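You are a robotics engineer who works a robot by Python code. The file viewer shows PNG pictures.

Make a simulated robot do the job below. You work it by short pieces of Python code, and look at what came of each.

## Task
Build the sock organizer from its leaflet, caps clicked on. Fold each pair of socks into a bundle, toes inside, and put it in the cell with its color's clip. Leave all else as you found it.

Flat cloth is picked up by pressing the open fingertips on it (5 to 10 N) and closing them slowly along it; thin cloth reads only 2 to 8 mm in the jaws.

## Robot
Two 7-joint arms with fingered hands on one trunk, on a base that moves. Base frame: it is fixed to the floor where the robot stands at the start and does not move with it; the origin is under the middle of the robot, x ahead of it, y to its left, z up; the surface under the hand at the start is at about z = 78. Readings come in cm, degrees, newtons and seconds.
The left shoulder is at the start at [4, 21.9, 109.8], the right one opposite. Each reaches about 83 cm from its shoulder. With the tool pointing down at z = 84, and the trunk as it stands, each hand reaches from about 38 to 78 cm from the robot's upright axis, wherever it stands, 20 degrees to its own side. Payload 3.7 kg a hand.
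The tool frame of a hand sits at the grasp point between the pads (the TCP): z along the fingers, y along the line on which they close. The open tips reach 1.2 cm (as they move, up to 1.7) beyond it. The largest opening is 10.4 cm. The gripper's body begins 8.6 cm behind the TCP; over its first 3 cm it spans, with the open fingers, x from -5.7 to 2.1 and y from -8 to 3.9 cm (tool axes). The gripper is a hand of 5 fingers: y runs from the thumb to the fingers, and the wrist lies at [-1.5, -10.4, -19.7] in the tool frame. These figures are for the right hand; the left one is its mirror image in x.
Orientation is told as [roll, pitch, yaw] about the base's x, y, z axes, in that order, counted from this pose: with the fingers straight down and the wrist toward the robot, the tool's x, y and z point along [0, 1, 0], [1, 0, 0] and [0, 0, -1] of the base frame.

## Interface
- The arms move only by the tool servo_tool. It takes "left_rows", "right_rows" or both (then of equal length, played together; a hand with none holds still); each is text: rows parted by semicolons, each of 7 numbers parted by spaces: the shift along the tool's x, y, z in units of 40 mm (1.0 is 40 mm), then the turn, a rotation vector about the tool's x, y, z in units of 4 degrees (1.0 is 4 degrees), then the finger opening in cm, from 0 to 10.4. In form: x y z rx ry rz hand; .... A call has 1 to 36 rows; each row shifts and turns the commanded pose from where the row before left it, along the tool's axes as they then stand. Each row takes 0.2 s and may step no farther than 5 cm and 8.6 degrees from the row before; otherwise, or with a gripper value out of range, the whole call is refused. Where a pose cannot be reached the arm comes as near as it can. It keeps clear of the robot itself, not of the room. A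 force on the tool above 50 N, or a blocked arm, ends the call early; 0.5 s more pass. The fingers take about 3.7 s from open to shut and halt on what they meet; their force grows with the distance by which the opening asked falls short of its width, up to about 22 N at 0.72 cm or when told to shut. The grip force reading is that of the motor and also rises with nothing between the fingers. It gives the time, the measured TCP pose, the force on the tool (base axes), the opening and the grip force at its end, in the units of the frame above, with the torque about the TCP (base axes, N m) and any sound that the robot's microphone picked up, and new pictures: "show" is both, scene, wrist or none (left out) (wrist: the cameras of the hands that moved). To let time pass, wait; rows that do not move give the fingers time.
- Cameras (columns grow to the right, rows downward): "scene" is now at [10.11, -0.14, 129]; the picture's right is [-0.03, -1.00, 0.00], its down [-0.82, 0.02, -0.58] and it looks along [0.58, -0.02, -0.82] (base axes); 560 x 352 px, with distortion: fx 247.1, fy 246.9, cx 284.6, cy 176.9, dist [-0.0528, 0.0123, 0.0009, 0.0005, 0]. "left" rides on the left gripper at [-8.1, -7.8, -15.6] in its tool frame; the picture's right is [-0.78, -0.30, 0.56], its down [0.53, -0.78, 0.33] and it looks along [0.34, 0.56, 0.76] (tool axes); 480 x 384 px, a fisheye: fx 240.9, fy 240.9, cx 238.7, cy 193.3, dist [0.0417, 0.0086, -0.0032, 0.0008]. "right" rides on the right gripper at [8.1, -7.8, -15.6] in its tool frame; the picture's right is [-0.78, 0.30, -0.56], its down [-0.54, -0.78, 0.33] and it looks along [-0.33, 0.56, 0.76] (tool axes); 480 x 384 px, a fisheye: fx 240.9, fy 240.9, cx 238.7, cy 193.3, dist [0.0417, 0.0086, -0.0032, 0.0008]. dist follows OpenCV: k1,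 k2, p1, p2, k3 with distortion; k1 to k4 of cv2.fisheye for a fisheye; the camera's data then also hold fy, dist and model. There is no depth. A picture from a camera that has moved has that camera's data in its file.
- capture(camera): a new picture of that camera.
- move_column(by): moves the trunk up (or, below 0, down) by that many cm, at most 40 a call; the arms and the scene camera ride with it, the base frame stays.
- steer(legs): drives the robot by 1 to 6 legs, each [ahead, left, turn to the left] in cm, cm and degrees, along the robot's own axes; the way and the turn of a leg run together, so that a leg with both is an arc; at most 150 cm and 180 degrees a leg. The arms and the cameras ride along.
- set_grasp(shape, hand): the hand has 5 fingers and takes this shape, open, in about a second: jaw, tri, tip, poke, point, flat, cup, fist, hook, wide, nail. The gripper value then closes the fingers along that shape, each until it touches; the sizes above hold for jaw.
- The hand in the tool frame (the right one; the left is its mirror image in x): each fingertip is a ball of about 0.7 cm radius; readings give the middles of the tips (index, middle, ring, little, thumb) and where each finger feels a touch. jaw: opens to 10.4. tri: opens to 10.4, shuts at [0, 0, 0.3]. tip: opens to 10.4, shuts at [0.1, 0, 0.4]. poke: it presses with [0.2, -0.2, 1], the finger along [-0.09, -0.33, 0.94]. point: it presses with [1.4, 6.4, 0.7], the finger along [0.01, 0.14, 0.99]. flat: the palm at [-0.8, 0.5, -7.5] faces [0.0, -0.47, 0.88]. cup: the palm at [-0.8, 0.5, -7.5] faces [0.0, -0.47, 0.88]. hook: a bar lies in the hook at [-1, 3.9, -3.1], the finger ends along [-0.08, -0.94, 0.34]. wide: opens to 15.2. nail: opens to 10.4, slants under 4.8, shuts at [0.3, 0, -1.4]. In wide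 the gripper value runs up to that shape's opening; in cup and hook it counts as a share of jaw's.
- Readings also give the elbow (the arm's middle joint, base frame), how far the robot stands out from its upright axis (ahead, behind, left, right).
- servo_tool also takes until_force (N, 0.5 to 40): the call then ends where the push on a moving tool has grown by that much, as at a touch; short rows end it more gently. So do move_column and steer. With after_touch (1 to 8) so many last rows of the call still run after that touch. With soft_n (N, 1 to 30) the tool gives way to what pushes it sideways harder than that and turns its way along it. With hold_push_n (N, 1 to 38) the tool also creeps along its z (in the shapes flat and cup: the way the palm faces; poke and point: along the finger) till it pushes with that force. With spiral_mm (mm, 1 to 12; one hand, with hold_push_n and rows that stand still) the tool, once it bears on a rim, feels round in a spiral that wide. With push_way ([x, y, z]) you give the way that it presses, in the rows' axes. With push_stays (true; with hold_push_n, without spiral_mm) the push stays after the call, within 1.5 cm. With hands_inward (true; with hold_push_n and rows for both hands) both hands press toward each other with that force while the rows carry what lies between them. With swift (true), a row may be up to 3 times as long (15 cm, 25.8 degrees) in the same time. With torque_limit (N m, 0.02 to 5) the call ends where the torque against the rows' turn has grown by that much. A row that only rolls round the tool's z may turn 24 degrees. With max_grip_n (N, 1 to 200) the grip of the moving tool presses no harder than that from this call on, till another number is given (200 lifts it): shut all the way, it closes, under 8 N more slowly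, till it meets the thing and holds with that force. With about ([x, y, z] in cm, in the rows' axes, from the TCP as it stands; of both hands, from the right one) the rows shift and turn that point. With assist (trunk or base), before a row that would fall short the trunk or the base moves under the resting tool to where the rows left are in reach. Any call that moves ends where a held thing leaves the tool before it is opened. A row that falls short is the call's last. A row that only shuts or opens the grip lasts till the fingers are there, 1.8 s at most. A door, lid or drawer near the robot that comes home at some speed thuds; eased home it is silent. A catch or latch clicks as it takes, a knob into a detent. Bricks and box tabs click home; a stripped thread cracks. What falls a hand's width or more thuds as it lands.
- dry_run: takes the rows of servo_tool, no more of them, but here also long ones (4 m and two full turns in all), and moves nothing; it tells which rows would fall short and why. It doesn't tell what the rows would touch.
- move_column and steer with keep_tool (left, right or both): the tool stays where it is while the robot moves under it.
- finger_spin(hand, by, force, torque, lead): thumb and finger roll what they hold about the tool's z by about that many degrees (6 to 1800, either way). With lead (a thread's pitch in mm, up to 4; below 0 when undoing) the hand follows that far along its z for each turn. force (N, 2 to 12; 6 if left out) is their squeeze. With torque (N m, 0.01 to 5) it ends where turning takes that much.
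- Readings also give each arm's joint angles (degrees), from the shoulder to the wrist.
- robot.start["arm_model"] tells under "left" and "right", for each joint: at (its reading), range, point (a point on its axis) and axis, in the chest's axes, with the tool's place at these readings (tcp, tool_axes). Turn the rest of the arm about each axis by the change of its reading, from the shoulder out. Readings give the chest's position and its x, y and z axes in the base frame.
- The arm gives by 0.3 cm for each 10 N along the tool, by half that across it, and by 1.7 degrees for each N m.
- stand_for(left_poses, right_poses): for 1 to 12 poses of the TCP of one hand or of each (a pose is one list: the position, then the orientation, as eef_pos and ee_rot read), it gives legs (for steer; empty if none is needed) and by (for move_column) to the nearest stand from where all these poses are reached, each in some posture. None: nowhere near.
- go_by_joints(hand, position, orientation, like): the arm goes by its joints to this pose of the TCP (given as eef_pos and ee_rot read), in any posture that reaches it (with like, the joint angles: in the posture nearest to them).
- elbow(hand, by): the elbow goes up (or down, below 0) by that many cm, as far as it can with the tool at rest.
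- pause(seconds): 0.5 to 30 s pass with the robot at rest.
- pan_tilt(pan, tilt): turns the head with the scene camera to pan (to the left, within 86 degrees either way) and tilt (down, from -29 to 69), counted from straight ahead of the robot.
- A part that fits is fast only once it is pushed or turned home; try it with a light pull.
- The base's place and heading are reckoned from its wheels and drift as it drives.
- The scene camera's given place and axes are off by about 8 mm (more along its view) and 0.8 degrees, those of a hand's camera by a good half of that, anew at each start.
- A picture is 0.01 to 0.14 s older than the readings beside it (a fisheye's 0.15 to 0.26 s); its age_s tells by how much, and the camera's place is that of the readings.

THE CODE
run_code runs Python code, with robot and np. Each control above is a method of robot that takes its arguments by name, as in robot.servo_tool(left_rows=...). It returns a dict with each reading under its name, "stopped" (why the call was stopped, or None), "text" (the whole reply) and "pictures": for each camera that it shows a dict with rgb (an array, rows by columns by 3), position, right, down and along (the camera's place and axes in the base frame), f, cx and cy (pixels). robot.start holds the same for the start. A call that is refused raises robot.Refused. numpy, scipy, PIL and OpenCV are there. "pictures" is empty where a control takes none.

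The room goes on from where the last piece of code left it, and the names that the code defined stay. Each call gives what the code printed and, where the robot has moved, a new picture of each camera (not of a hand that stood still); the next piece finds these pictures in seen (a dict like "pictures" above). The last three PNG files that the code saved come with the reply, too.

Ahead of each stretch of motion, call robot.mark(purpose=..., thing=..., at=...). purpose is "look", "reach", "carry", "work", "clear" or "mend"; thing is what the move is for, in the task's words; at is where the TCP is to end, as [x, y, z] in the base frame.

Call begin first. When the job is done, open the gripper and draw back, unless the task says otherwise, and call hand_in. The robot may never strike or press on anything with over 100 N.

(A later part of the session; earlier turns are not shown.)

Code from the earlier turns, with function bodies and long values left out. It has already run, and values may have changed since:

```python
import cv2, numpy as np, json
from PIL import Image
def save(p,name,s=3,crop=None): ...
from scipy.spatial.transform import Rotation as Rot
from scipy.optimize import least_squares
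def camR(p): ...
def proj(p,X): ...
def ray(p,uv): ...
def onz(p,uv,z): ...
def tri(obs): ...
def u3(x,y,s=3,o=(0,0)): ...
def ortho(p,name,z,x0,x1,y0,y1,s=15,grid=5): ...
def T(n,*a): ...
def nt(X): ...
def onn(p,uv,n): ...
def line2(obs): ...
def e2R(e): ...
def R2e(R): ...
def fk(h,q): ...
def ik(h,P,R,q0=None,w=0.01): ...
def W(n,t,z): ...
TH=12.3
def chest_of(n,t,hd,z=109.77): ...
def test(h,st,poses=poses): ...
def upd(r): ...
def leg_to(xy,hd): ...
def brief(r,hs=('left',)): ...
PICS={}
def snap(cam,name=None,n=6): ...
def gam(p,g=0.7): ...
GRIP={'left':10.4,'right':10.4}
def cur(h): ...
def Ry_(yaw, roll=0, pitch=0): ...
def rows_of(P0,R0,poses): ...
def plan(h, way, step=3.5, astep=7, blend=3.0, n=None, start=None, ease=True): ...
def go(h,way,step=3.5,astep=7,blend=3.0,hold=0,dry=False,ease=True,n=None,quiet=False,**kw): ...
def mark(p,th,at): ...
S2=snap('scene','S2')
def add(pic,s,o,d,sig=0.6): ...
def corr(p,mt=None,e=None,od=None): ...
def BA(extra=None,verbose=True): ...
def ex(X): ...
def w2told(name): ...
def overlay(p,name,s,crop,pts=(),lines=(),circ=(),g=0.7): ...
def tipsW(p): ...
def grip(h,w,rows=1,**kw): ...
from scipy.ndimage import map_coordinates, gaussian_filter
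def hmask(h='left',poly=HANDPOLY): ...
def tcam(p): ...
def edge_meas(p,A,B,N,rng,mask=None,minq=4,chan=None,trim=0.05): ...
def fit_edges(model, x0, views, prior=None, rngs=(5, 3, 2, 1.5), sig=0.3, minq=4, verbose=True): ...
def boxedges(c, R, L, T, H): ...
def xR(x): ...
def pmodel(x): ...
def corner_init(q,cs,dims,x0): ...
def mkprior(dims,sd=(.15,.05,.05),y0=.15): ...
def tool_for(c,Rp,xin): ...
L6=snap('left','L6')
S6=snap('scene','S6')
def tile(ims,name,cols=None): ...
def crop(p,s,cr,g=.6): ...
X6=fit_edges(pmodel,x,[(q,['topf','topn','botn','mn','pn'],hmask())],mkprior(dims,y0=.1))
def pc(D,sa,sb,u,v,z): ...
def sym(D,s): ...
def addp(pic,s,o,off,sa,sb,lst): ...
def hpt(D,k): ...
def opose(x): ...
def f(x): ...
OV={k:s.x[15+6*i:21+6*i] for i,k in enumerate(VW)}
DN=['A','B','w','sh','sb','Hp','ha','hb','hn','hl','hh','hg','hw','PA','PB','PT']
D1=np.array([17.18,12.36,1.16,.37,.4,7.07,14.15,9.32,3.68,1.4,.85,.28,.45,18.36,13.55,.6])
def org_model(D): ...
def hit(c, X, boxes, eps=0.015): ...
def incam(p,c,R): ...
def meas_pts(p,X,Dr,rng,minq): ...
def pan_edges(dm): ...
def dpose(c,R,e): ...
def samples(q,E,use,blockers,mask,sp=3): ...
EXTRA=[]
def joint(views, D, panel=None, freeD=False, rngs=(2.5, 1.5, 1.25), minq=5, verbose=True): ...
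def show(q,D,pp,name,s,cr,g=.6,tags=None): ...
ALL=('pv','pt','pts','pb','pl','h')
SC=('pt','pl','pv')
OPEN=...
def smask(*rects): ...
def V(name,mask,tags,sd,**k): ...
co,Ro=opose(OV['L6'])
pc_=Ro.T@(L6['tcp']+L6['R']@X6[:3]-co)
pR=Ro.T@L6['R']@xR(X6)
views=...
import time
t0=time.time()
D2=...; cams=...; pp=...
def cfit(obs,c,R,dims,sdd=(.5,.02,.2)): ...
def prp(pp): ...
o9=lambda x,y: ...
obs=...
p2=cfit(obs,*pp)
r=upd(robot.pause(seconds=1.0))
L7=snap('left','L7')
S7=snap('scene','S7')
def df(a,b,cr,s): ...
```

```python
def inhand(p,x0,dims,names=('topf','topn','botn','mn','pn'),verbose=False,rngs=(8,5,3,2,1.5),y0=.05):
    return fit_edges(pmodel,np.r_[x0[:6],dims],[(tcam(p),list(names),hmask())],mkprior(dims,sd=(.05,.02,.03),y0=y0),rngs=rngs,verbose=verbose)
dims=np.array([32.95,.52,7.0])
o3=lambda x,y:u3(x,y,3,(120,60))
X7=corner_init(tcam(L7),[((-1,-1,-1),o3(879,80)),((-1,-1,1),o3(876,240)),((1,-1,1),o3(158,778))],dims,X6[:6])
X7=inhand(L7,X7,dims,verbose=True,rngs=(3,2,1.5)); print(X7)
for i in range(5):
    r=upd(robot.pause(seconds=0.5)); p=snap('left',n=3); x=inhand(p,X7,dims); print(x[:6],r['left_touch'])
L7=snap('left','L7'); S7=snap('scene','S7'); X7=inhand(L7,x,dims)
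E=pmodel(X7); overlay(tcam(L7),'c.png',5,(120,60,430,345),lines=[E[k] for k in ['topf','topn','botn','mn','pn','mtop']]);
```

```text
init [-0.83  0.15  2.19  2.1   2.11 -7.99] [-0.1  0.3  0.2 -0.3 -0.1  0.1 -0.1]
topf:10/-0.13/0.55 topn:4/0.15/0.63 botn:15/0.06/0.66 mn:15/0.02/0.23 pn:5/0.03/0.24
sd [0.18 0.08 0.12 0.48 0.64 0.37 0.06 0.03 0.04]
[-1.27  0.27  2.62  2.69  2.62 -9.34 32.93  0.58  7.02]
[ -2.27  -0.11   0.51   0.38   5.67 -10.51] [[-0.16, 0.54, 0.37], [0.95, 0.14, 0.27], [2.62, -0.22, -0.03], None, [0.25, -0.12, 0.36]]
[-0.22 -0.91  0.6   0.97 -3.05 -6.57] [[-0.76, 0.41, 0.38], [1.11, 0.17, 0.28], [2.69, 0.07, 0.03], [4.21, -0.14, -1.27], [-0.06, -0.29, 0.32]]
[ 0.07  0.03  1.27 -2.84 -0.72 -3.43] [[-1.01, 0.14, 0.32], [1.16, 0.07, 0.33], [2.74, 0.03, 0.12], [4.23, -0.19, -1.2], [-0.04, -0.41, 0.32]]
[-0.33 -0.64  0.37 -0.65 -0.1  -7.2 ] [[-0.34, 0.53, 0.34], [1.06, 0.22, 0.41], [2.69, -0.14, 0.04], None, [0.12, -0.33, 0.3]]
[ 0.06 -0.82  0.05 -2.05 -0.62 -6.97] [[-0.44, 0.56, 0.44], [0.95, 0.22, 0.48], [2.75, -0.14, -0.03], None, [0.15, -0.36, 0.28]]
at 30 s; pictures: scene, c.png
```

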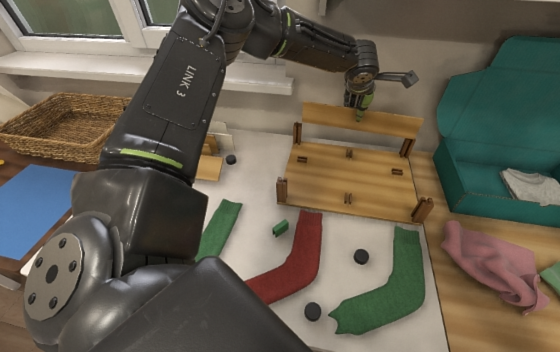

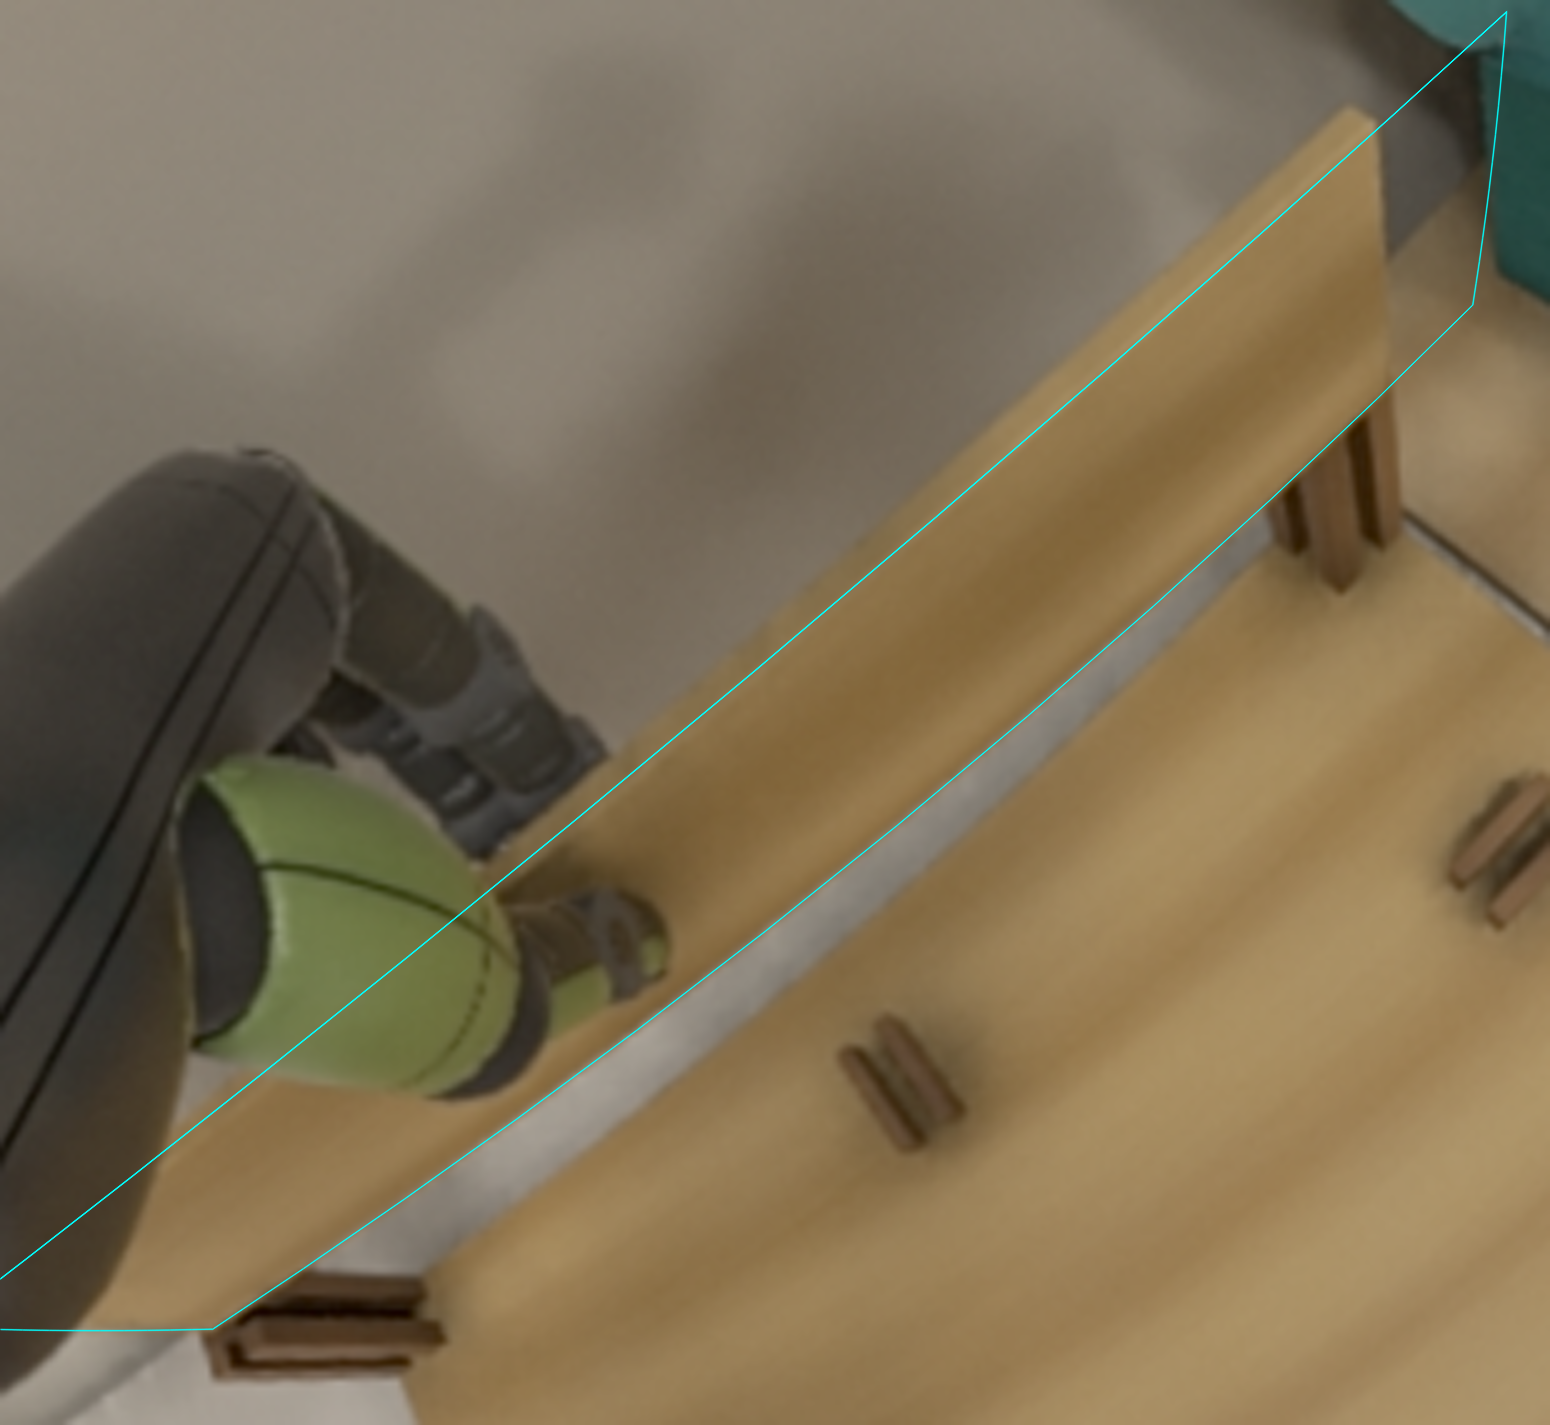

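```python
def tyaw(r,h='left'):
    t=[x for x in (r.get(h+'_touch') or [])[:4] if x is not None]
    if len(t)<2: return None
    t=np.array(t); return round(float(np.degrees(np.arctan(np.polyfit(t[:,0],t[:,1],1)[0]))),1)
def still(h,w,n,**kw):
    for i in range(n):
        r=upd(robot.servo_tool(**{h+'_rows':'0 0 0 0 0 0 %.2f'%w},**kw)); print(r['t'],r[h+'_grip_width'],r[h+'_grasp_force'],tyaw(r,h),r.get(h+'_touch'),np.array(r[h+'_fingertips'])[:,1])
    GRIP[h]=w; return r
mark('carry','long wall',cur('left')[0])
r=still('left',0,5,max_grip_n=10)
```

```text
31.1 0.0 11.6 -8.0 [[-0.68, 0.34, 0.44], [1.05, 0.2, 0.4], [2.63, -0.13, -0.1], None, [0.13, -0.31, 0.29]] [ 0.77  0.63  0.54  0.28 -0.84]
31.8 0.0 9.8 -5.2 [[-0.63, 0.27, 0.41], [1.13, 0.15, 0.42], [2.65, 0.02, 0.0], [4.25, -0.18, -1.17], [0.1, -0.4, 0.27]] [ 0.77  0.69  0.62  0.44 -0.89]
32.1 0.0 10.1 -5.4 [[-0.65, 0.33, 0.5], [1.09, 0.08, 0.35], [2.68, 0.03, -0.02], [4.2, -0.16, -1.23], [0.1, -0.42, 0.25]] [ 0.68  0.69  0.49  0.44 -0.88]
32.4 0.0 9.7 -4.6 [[-0.66, 0.26, 0.38], [1.17, 0.15, 0.44], [2.7, 0.0, 0.02], [4.22, -0.13, -1.19], [0.09, -0.36, 0.34]] [ 0.68  0.69  0.47  0.44 -0.88]
32.7 0.0 9.9 -5.3 [[-0.71, 0.27, 0.42], [1.12, 0.11, 0.42], [2.71, -0.06, 0.0], [4.2, -0.18, -1.18], [0.1, -0.31, 0.25]] [ 0.68  0.69  0.47  0.44 -0.88]
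at 33 s; pictures: scene
```

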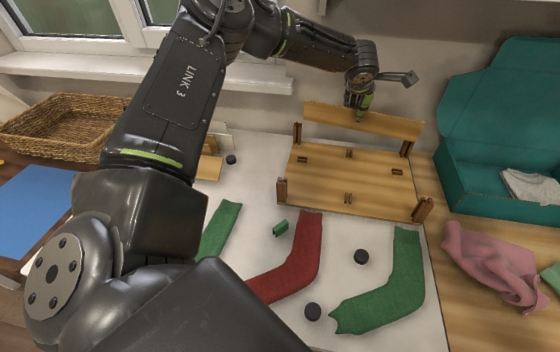

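```python
La=snap('left'); r=upd(robot.pause(seconds=1.0)); L8=snap('left','L8'); S8=snap('scene','S8')
tile([df(L8,La,(120,60,440,345),3)],'a.png')
save(gam(L8),'b.png',5,(120,60,440,345)); save(gam(S8,.9),'c.png',9,(280,85,440,165))
```

```text
at 34 s; pictures: scene, a.png, b.png, c.png
```

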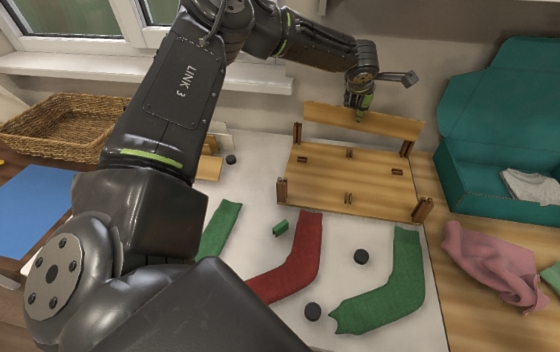

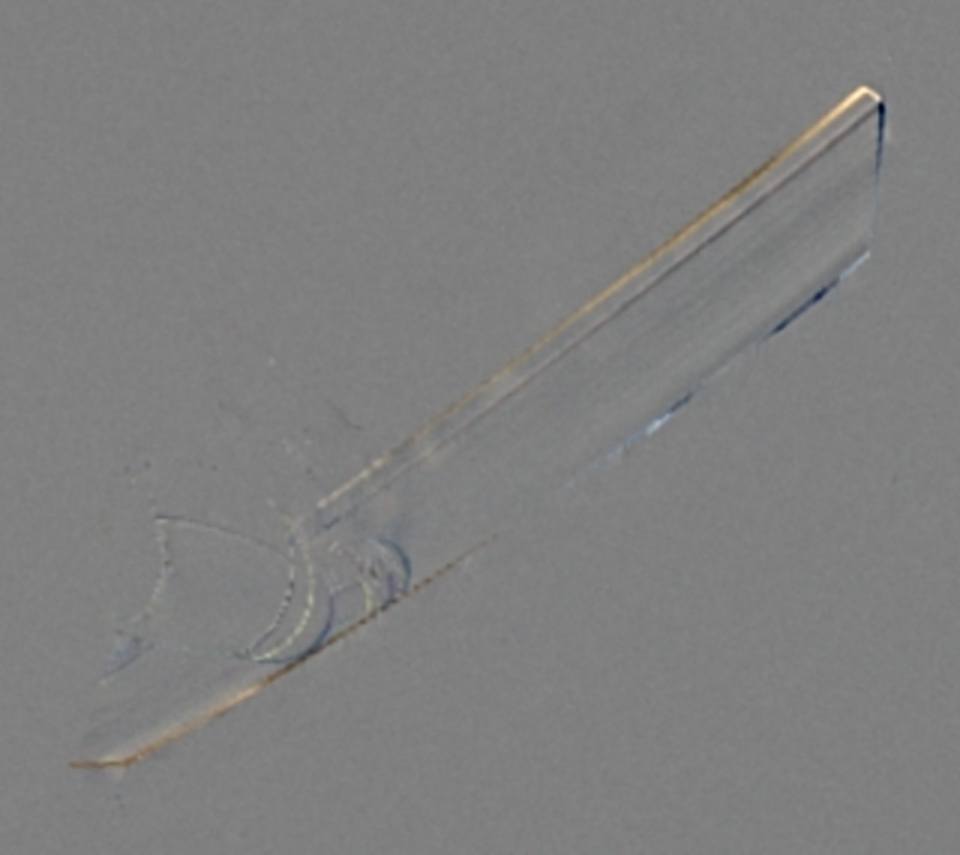

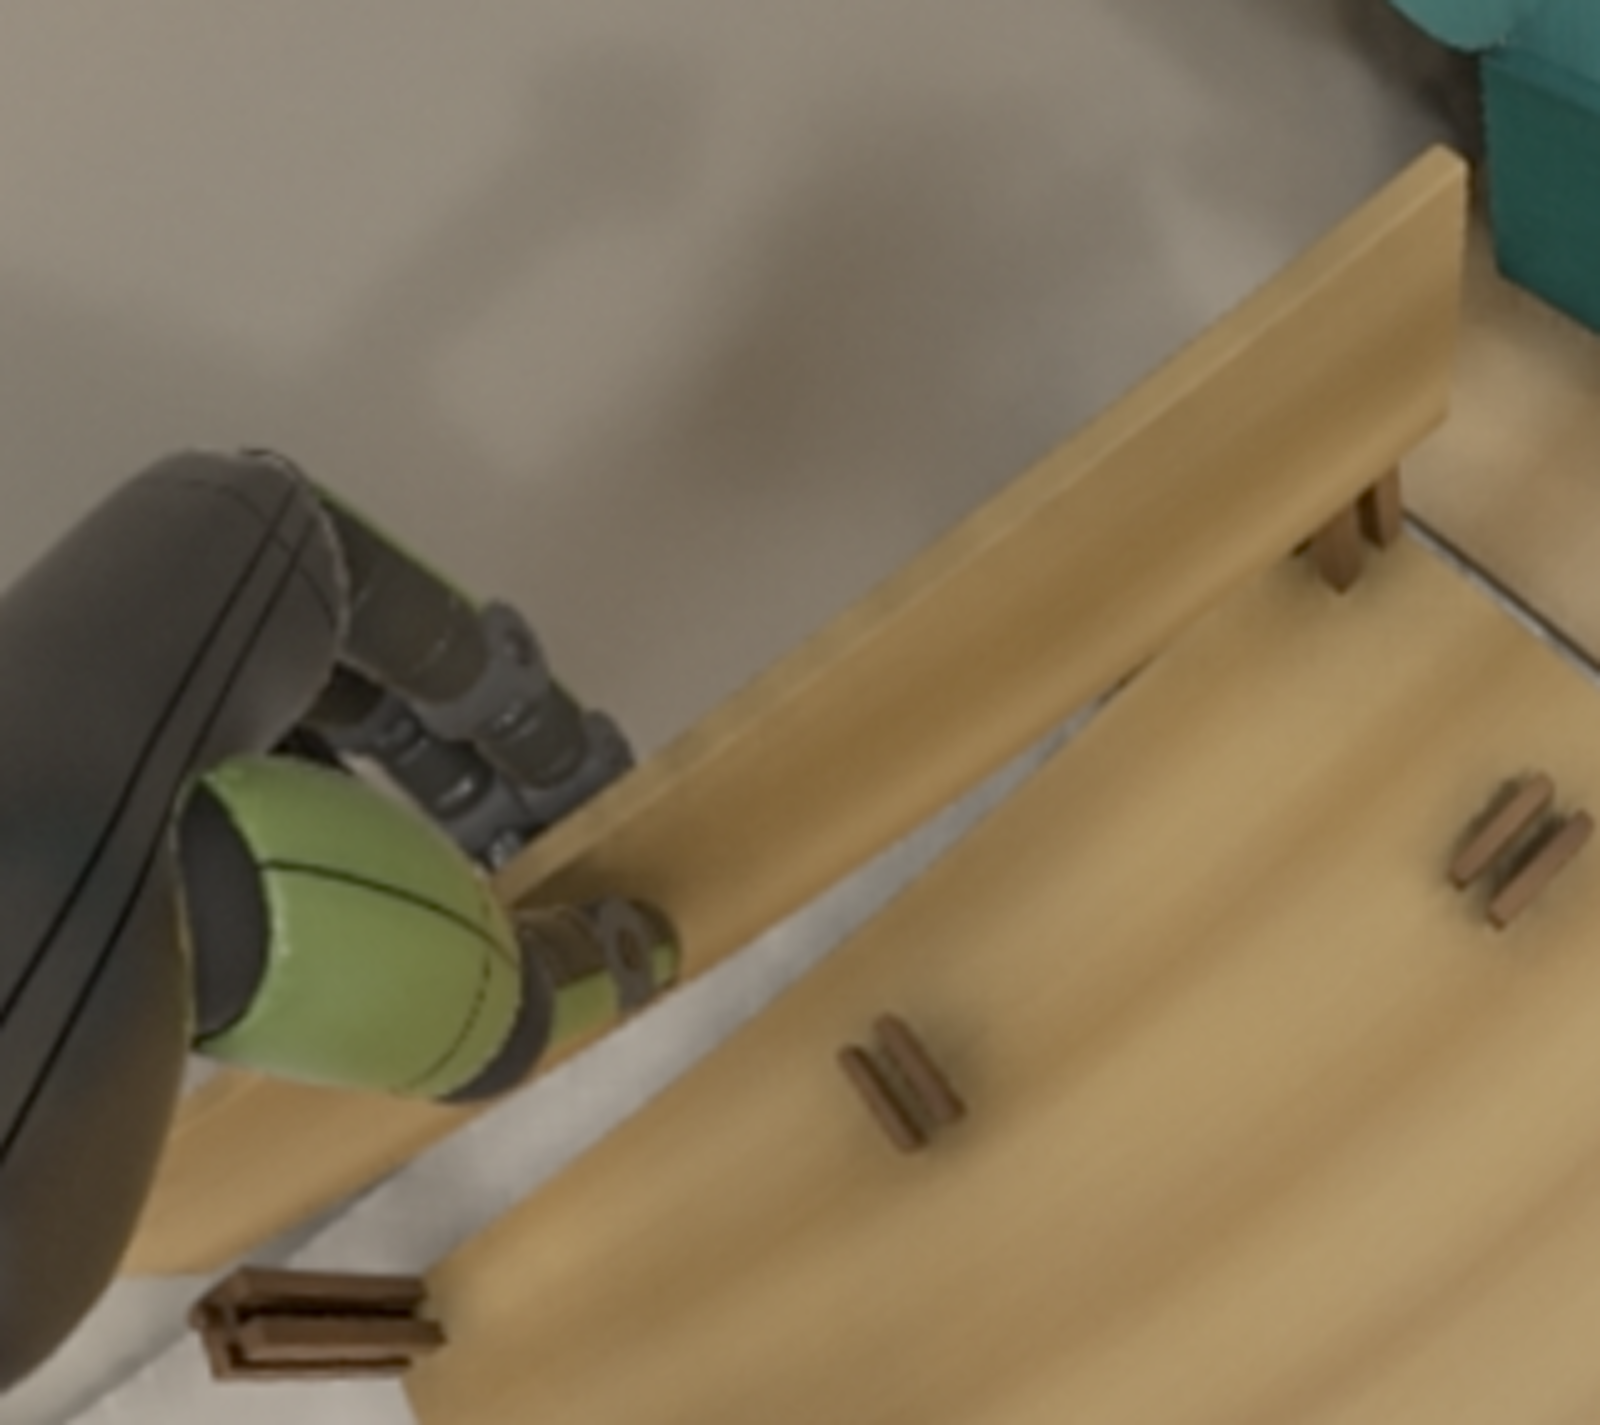

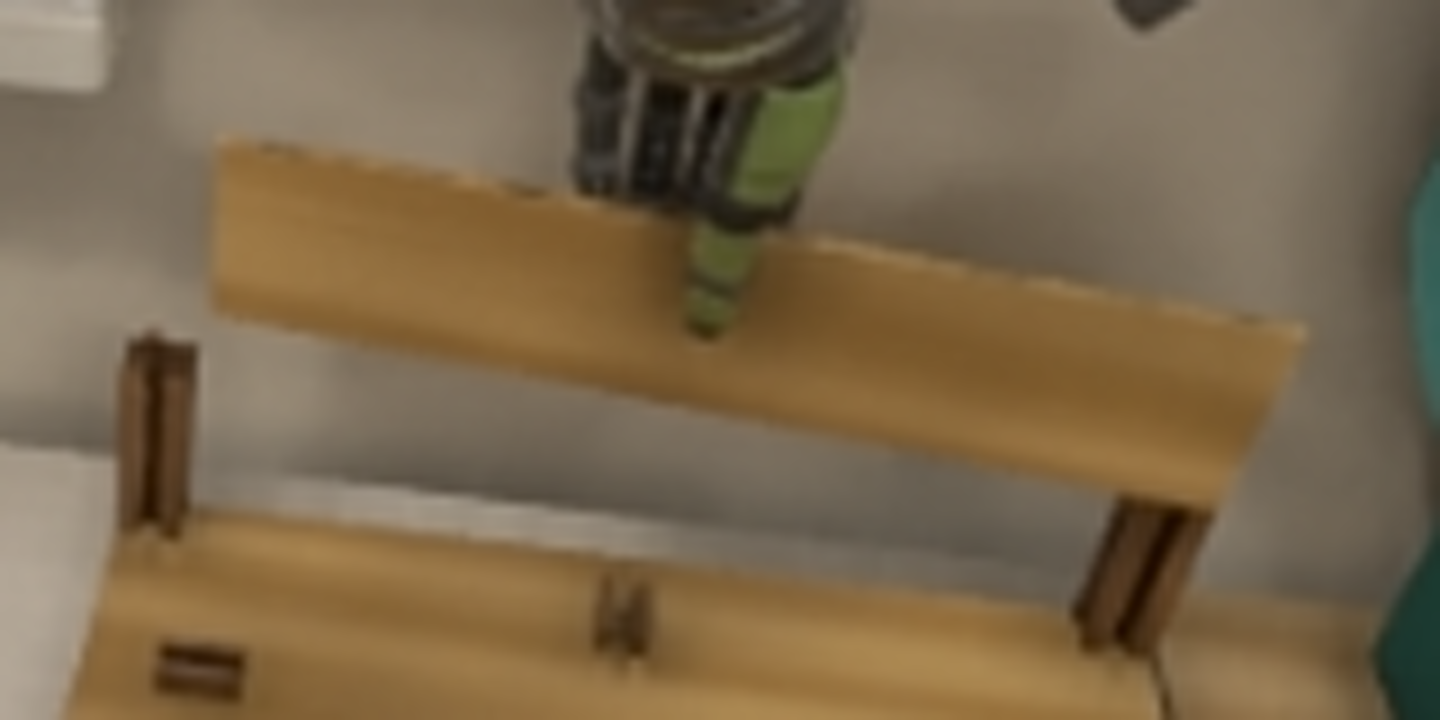

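```python
D2[DN.index('hh')]=.8; D2[DN.index('hg')]=.3; D2[DN.index('hw')]=.5; D2[DN.index('PT')]=.75
NOH=('pv','pt','pts','pb','pl')
def relO(cam_o,p):
    # organizer pose (c,R) in the told frame of picture p, from its camera in the organizer frame
    q=corr(p); R=camR(q).T@camR(cam_o); return q['position']-R@cam_o['position'],R
OL=relO(cams[0],L6); OS=relO(cams[1],S6)
def prO(O): print('org',nt(O[0]),R2e(O[1])-[0,0,TH])
prO(OL);prO(OS)
cl=incam(corr(L8),*OL); cs=incam(corr(S8),*OS)
o5=lambda x,y:u3(x,y,5,(120,60)); o9=lambda x,y:u3(x,y,9,(280,85))
obs=[(cl,(-1,-1,-1),o5(1469,167),.4),(cl,(-1,-1,1),o5(1448,417),.4),(cl,(1,-1,1),o5(205,1275),.6),(cs,(1,-1,1),o9(212,315),.4),(cs,(-1,-1,1),o9(1220,512),.4),(cs,(1,1,-1),o9(216,132),.4),(cs,(-1,1,-1),o9(1308,324),.4)]
p2=cfit(obs,pp[0],pp[1],dims); prp(p2)
PE=['topf','topn','botn','mn','pn']
def mkviews(cl,cs,srect,pe=PE,se=('topf','botn','mn','pn')):
    return [dict(p=cl,mask=hmask(),tags=NOH,sd=np.array([.2]*3+[.4]*3),pan=list(pe)),dict(p=cs,mask=smask(*srect),tags=SC,sd=np.array([.15]*3+[.2]*3),pan=list(se))]
cams,pp,_=joint(mkviews(cl,cs,[(340,60,376,125)]),D2,dict(c=p2[0],R=p2[1],dims=p2[2],sd=np.array([1,1,1,4,4,4,.3,.03,.1]))); prp(pp)
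OL=relO(cams[0],L8); OS=relO(cams[1],S8); prO(OL); prO(OS)
def inh(pp,O,p): 
    c=p['R'].T@(O[0]+O[1]@pp[0]-p['tcp']); R=p['R'].T@O[1]@pp[1]; return np.r_[c,Rot.from_matrix(R).as_rotvec(degrees=True)]
print('in hand',inh(pp,OL,L8))
show(cams[1],D2,pp,'b.png',9,(280,85,440,165),g=.9); show(cams[0],D2,pp,'a.png',5,(120,60,440,345),g=.7);
```

```text
org [ 73.15 -37.03  79.64] [-0.46 -0.24  2.66]
org [ 72.89 -38.19  78.49] [0.17 0.17 1.62]
res [ 0.4 -0.9  0.1  0.2 -0.1 -0.3 -0.7 -0.2 -1.4 -0.7  0.6  1.  -1.6  1.2]
panel c [ -0.81  10.74 -12.08] rot [-7.02 -0.21  7.59] dims [33.21  0.52  6.96]
v0o n142 rms0.24 | v0p n66 rms0.22 | v1o n214 rms0.26 | v1p n58 rms0.23
view shifts [[-0.06, 0.05, 0.01, 0.14, -0.01, -0.07], [-0.0, -0.03, 0.0, -0.06, -0.05, 0.04]]
panel sd [0.03 0.04 0.04 0.29 0.14 0.08 0.06 0.01 0.04] dims [33.02  0.55  7.02]
panel c [ -0.82  10.64 -12.15] rot [-6.93  0.    7.62] dims [33.02  0.55  7.02]
org [ 73.21 -37.09  79.63] [-0.47 -0.1   2.73]
org [ 72.86 -38.19  78.49] [0.13 0.11 1.59]
in hand [ 0.47 -0.    1.2  -2.38  0.71 -4.8 ]
at 34 s; pictures: b.png, a.png
```

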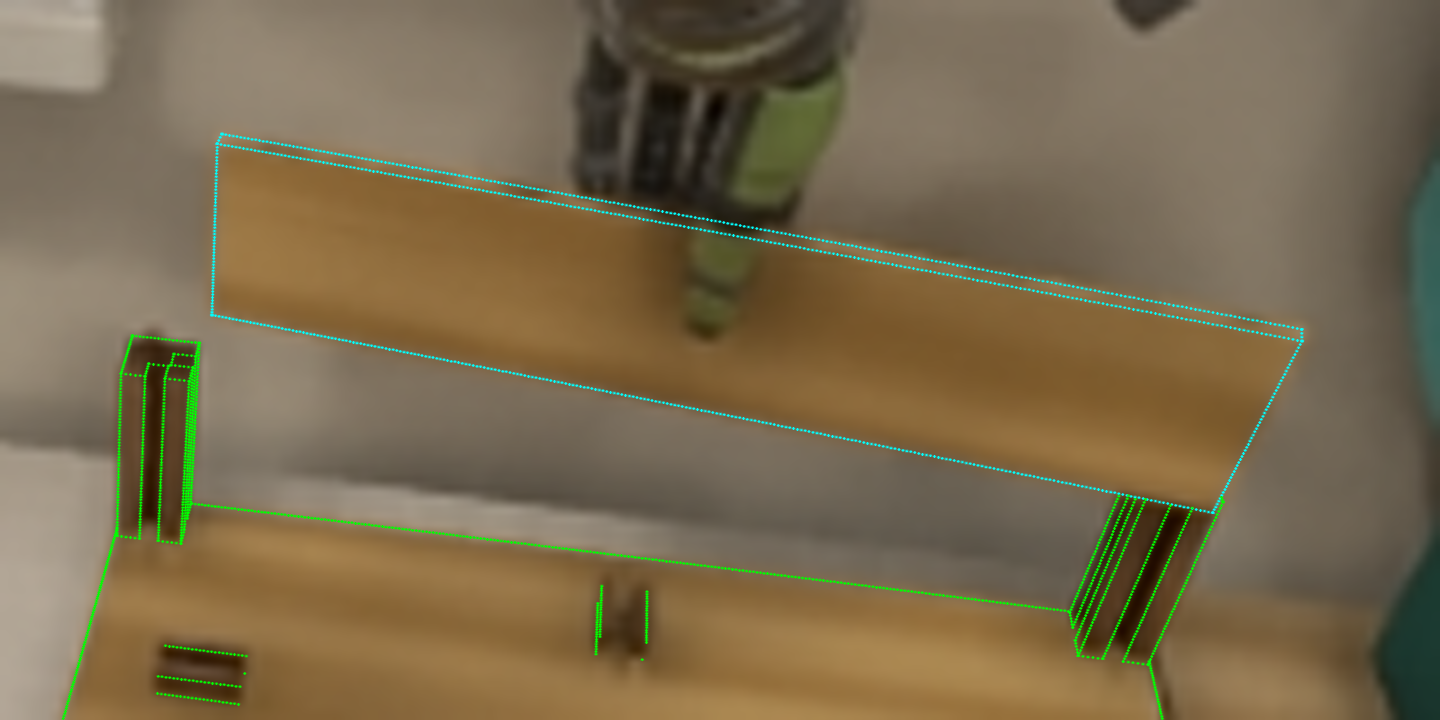

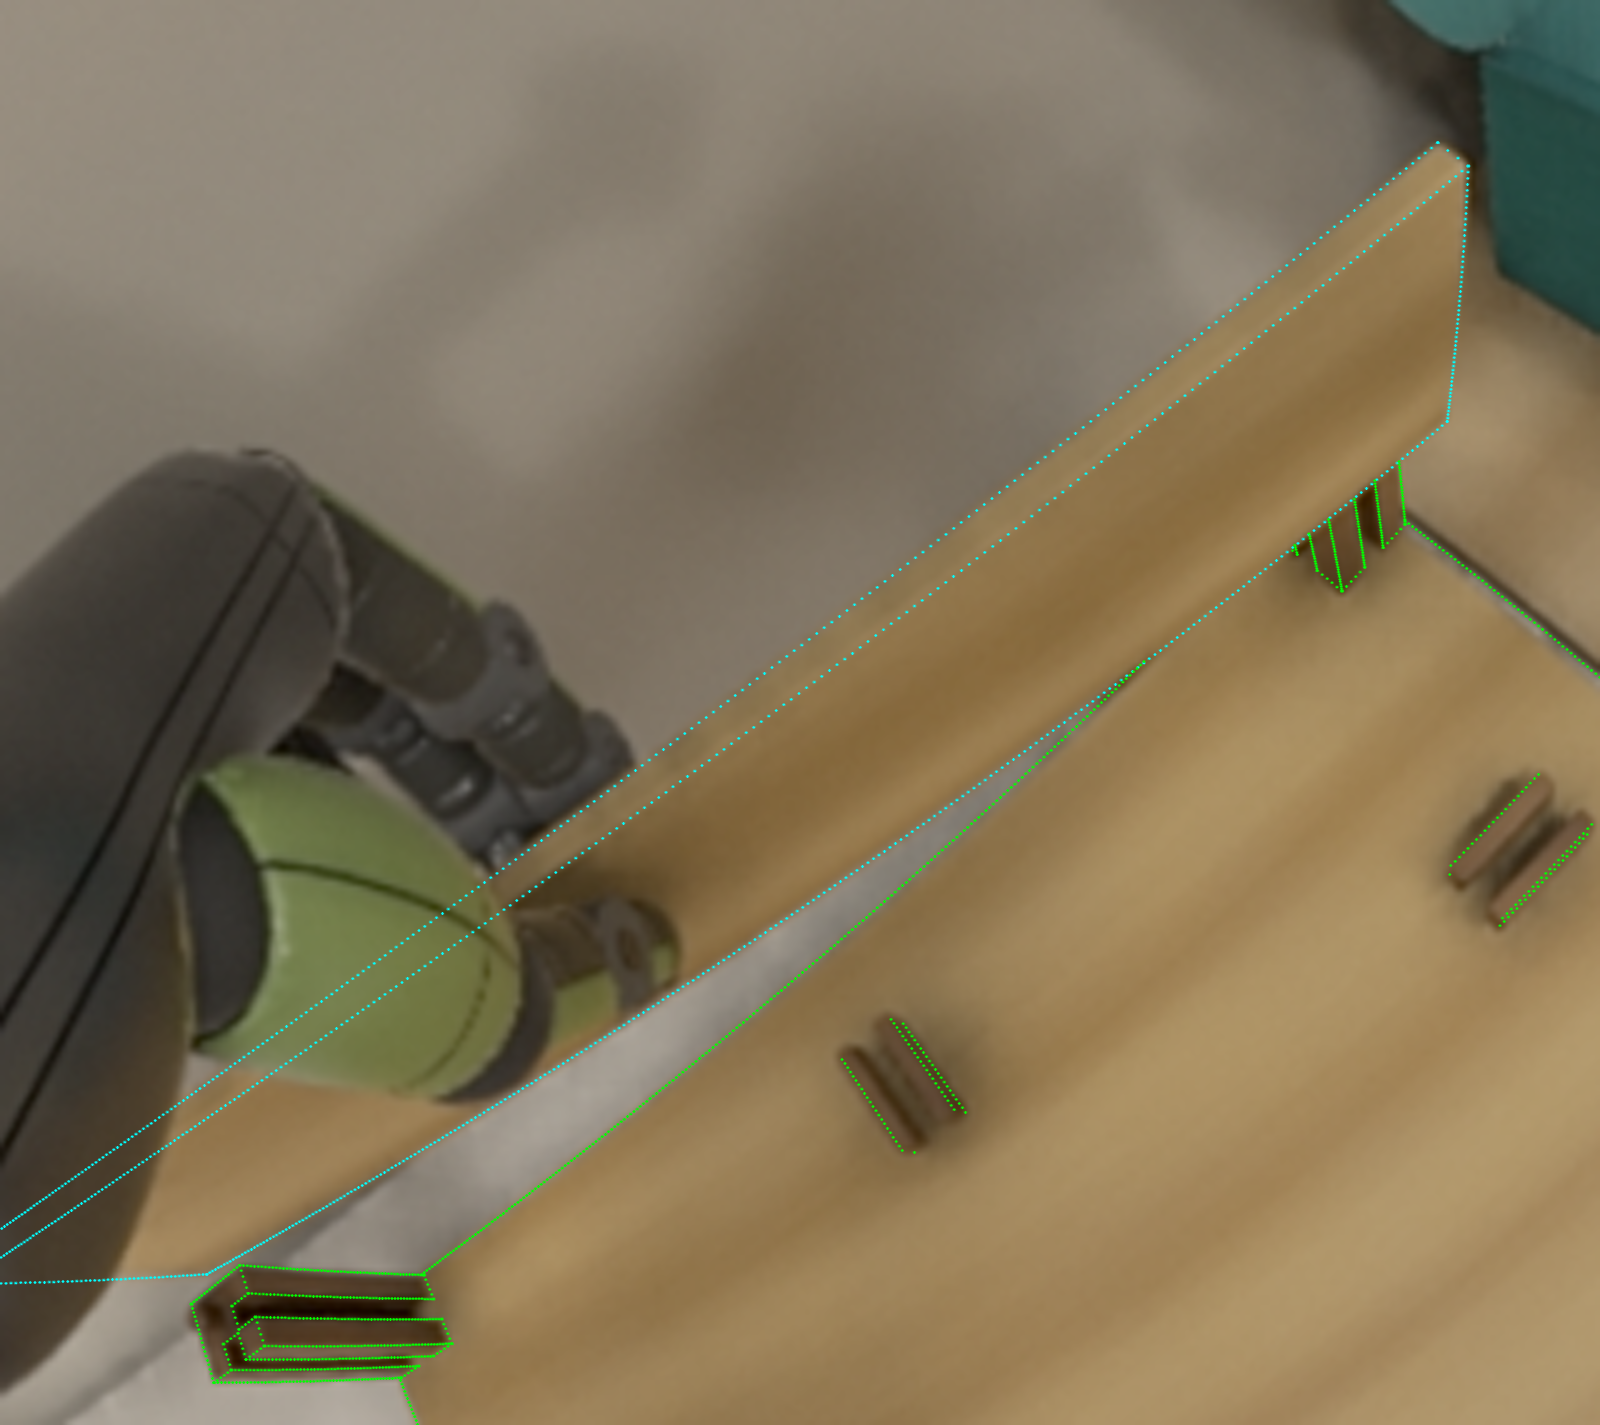

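```python
def toolO(O,c,Rp,xin):
    return tool_for(O[0]+O[1]@np.array(c,float),O[1]@Rp,xin)
XI=inh(pp,OL,L8); dimsW=np.array([33.02,.54,7.02]); Bo=D2[1]; Ao=D2[0]; Hp=D2[5]
I3=np.eye(3)
P1_,R1_=toolO(OL,(0,Bo,-(Hp+3.51+0.9)),I3,XI); P2_,_=toolO(OL,(0,Bo,-3.4),I3,XI); print(nt(P1_),R2e(R1_),nt(P2_))
go('left',[(P1_,R1_),(P2_,R1_)],step=1,astep=2,dry=True)
mark('carry','long wall',P1_)
r=go('left',[(P1_,R1_)],step=1,astep=2.2,hold=2)
def measure(XI,dm,srect,pe=PE,se=('topf','botn','mn','pn'),rngs=(4,2.5,1.5,1.25),out=True,sdd=(.03,.02,.02),zoom=None):
    global OL,OS,Lc,Sc,cams,pp
    Lc=snap('left'); Sc=snap('scene')
    cl=incam(corr(Lc),*OL); cs=incam(corr(Sc),*OS)
    c=OL[1].T@(Lc['tcp']+Lc['R']@XI[:3]-OL[0]); R=OL[1].T@Lc['R']@xR(XI)
    vs=mkviews(cl,cs,srect,pe,se); vs[0]['sd']=np.array([.4]*3+[.7]*3)
    # first each thing alone in the hand picture, then all together
    x=fit_edges(pmodel,np.r_[XI,dm],[(tcam(Lc),[k for k in pe],hmask())],lambda x:np.r_[(x[6:]-dm)/.02,(x[:6]-XI)/[.15,.07,.1,1.5,1,1.5]],rngs=(5,3,2),verbose=False)
    c=OL[1].T@(Lc['tcp']+Lc['R']@x[:3]-OL[0]); R=OL[1].T@Lc['R']@xR(x)
    cams,pp,_=joint(vs,D2,dict(c=c,R=R,dims=dm,sd=np.r_[[.5]*3,[2]*3,sdd]),rngs=rngs); prp(pp)
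    OL=relO(cams[0],Lc); OS=relO(cams[1],Sc); prO(OL); prO(OS); x=inh(pp,OL,Lc); print('in hand',x)
    for s_ in(1,-1): print('bottom end',s_,pp[0]+pp[1]@(np.array([s_,0,1])*pp[2]/2))
    if out:
        show(cams[1],D2,pp,'b.png',8,(265,75,445,230),g=.9); show(cams[0],D2,pp,'a.png',5,(120,60,450,360),g=.7)
    return x
XI=measure(XI,dimsW,[(335,60,380,125)])
```

```text
[ 85.59 -36.84  92.43] [-1.26  2.21 10.2 ] [ 85.61 -36.91  84.26]
16 left hand would fall short: row 6, 7, 8, 9, 11, 12, 13, 14, 16 (row 6: joint 1, 2 at its end (1 is at the shoulder); short by 0.5 cm and 1.0 degrees; another posture of the arm reaches the last pose; with assist the robot looks for a place from which the rows are in reach)
left fingertips at the last pose, as now bent (base frame): [[92.5, -18.4, 83.9], [92.0, -16.7, 83.8], [91.5, -15.0, 84.2], [91.2, -13.6, 85.4], [90.7, -18.0, 83.9]]
t 35.8 stopped None base [16.23, -29.76, -17.6] chest z 109.73
left pos [90.94, -17.73, 92.66] nt [ 85.08 -36.7   92.66] rot [-1.4, 0.9, 9.2] F [-0.6, -0.1, -1.1] M [0.02, -0.08, 0.03] w 0.0 gf 10.2 q [-65.5, 146.8, 45.0, 63.7, 91.8, -49.7, 60.0] elb [55.99, -2.52, 119.78]
  | left_mean force: [-0.55, -0.05, -1.21]
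  | left_touch: [[-0.74, 0.27, 0.39], [1.08, 0.12, 0.35], [2.67, -0.04, 0.01], -, [-0.04, -0.38, 0.31]]
  | right_mean force: [0.0, -0.01, 0.07]
  | left joints allow a turn about the tool's z of: [30.0, 0.0]
v0o n157 rms0.26 | v0p n65 rms0.19 | v1o n223 rms0.24 | v1p n59 rms0.35
view shifts [[0.02, -0.09, 0.1, -0.2, 0.44, -0.04], [0.0, 0.01, 0.03, 0.06, 0.0, -0.01]]
panel sd [0.03 0.02 0.03 0.16 0.13 0.07 0.03 0.01 0.02] dims [33.04  0.51  7.01]
panel c [  0.06  12.1  -11.8 ] rot [-0.11 -0.05  0.71] dims [33.04  0.51  7.01]
org [ 73.12 -37.07  79.53] [-0.03 -0.3   2.78]
org [ 72.88 -38.19  78.45] [0.13 0.17 1.6 ]
in hand [ 0.31  0.07  1.26 -1.38  1.31 -5.15]
bottom end 1 [16.57 12.31 -8.27]
bottom end -1 [-16.46  11.9   -8.3 ]
at 36 s; pictures: scene, left, b.png, a.png
```

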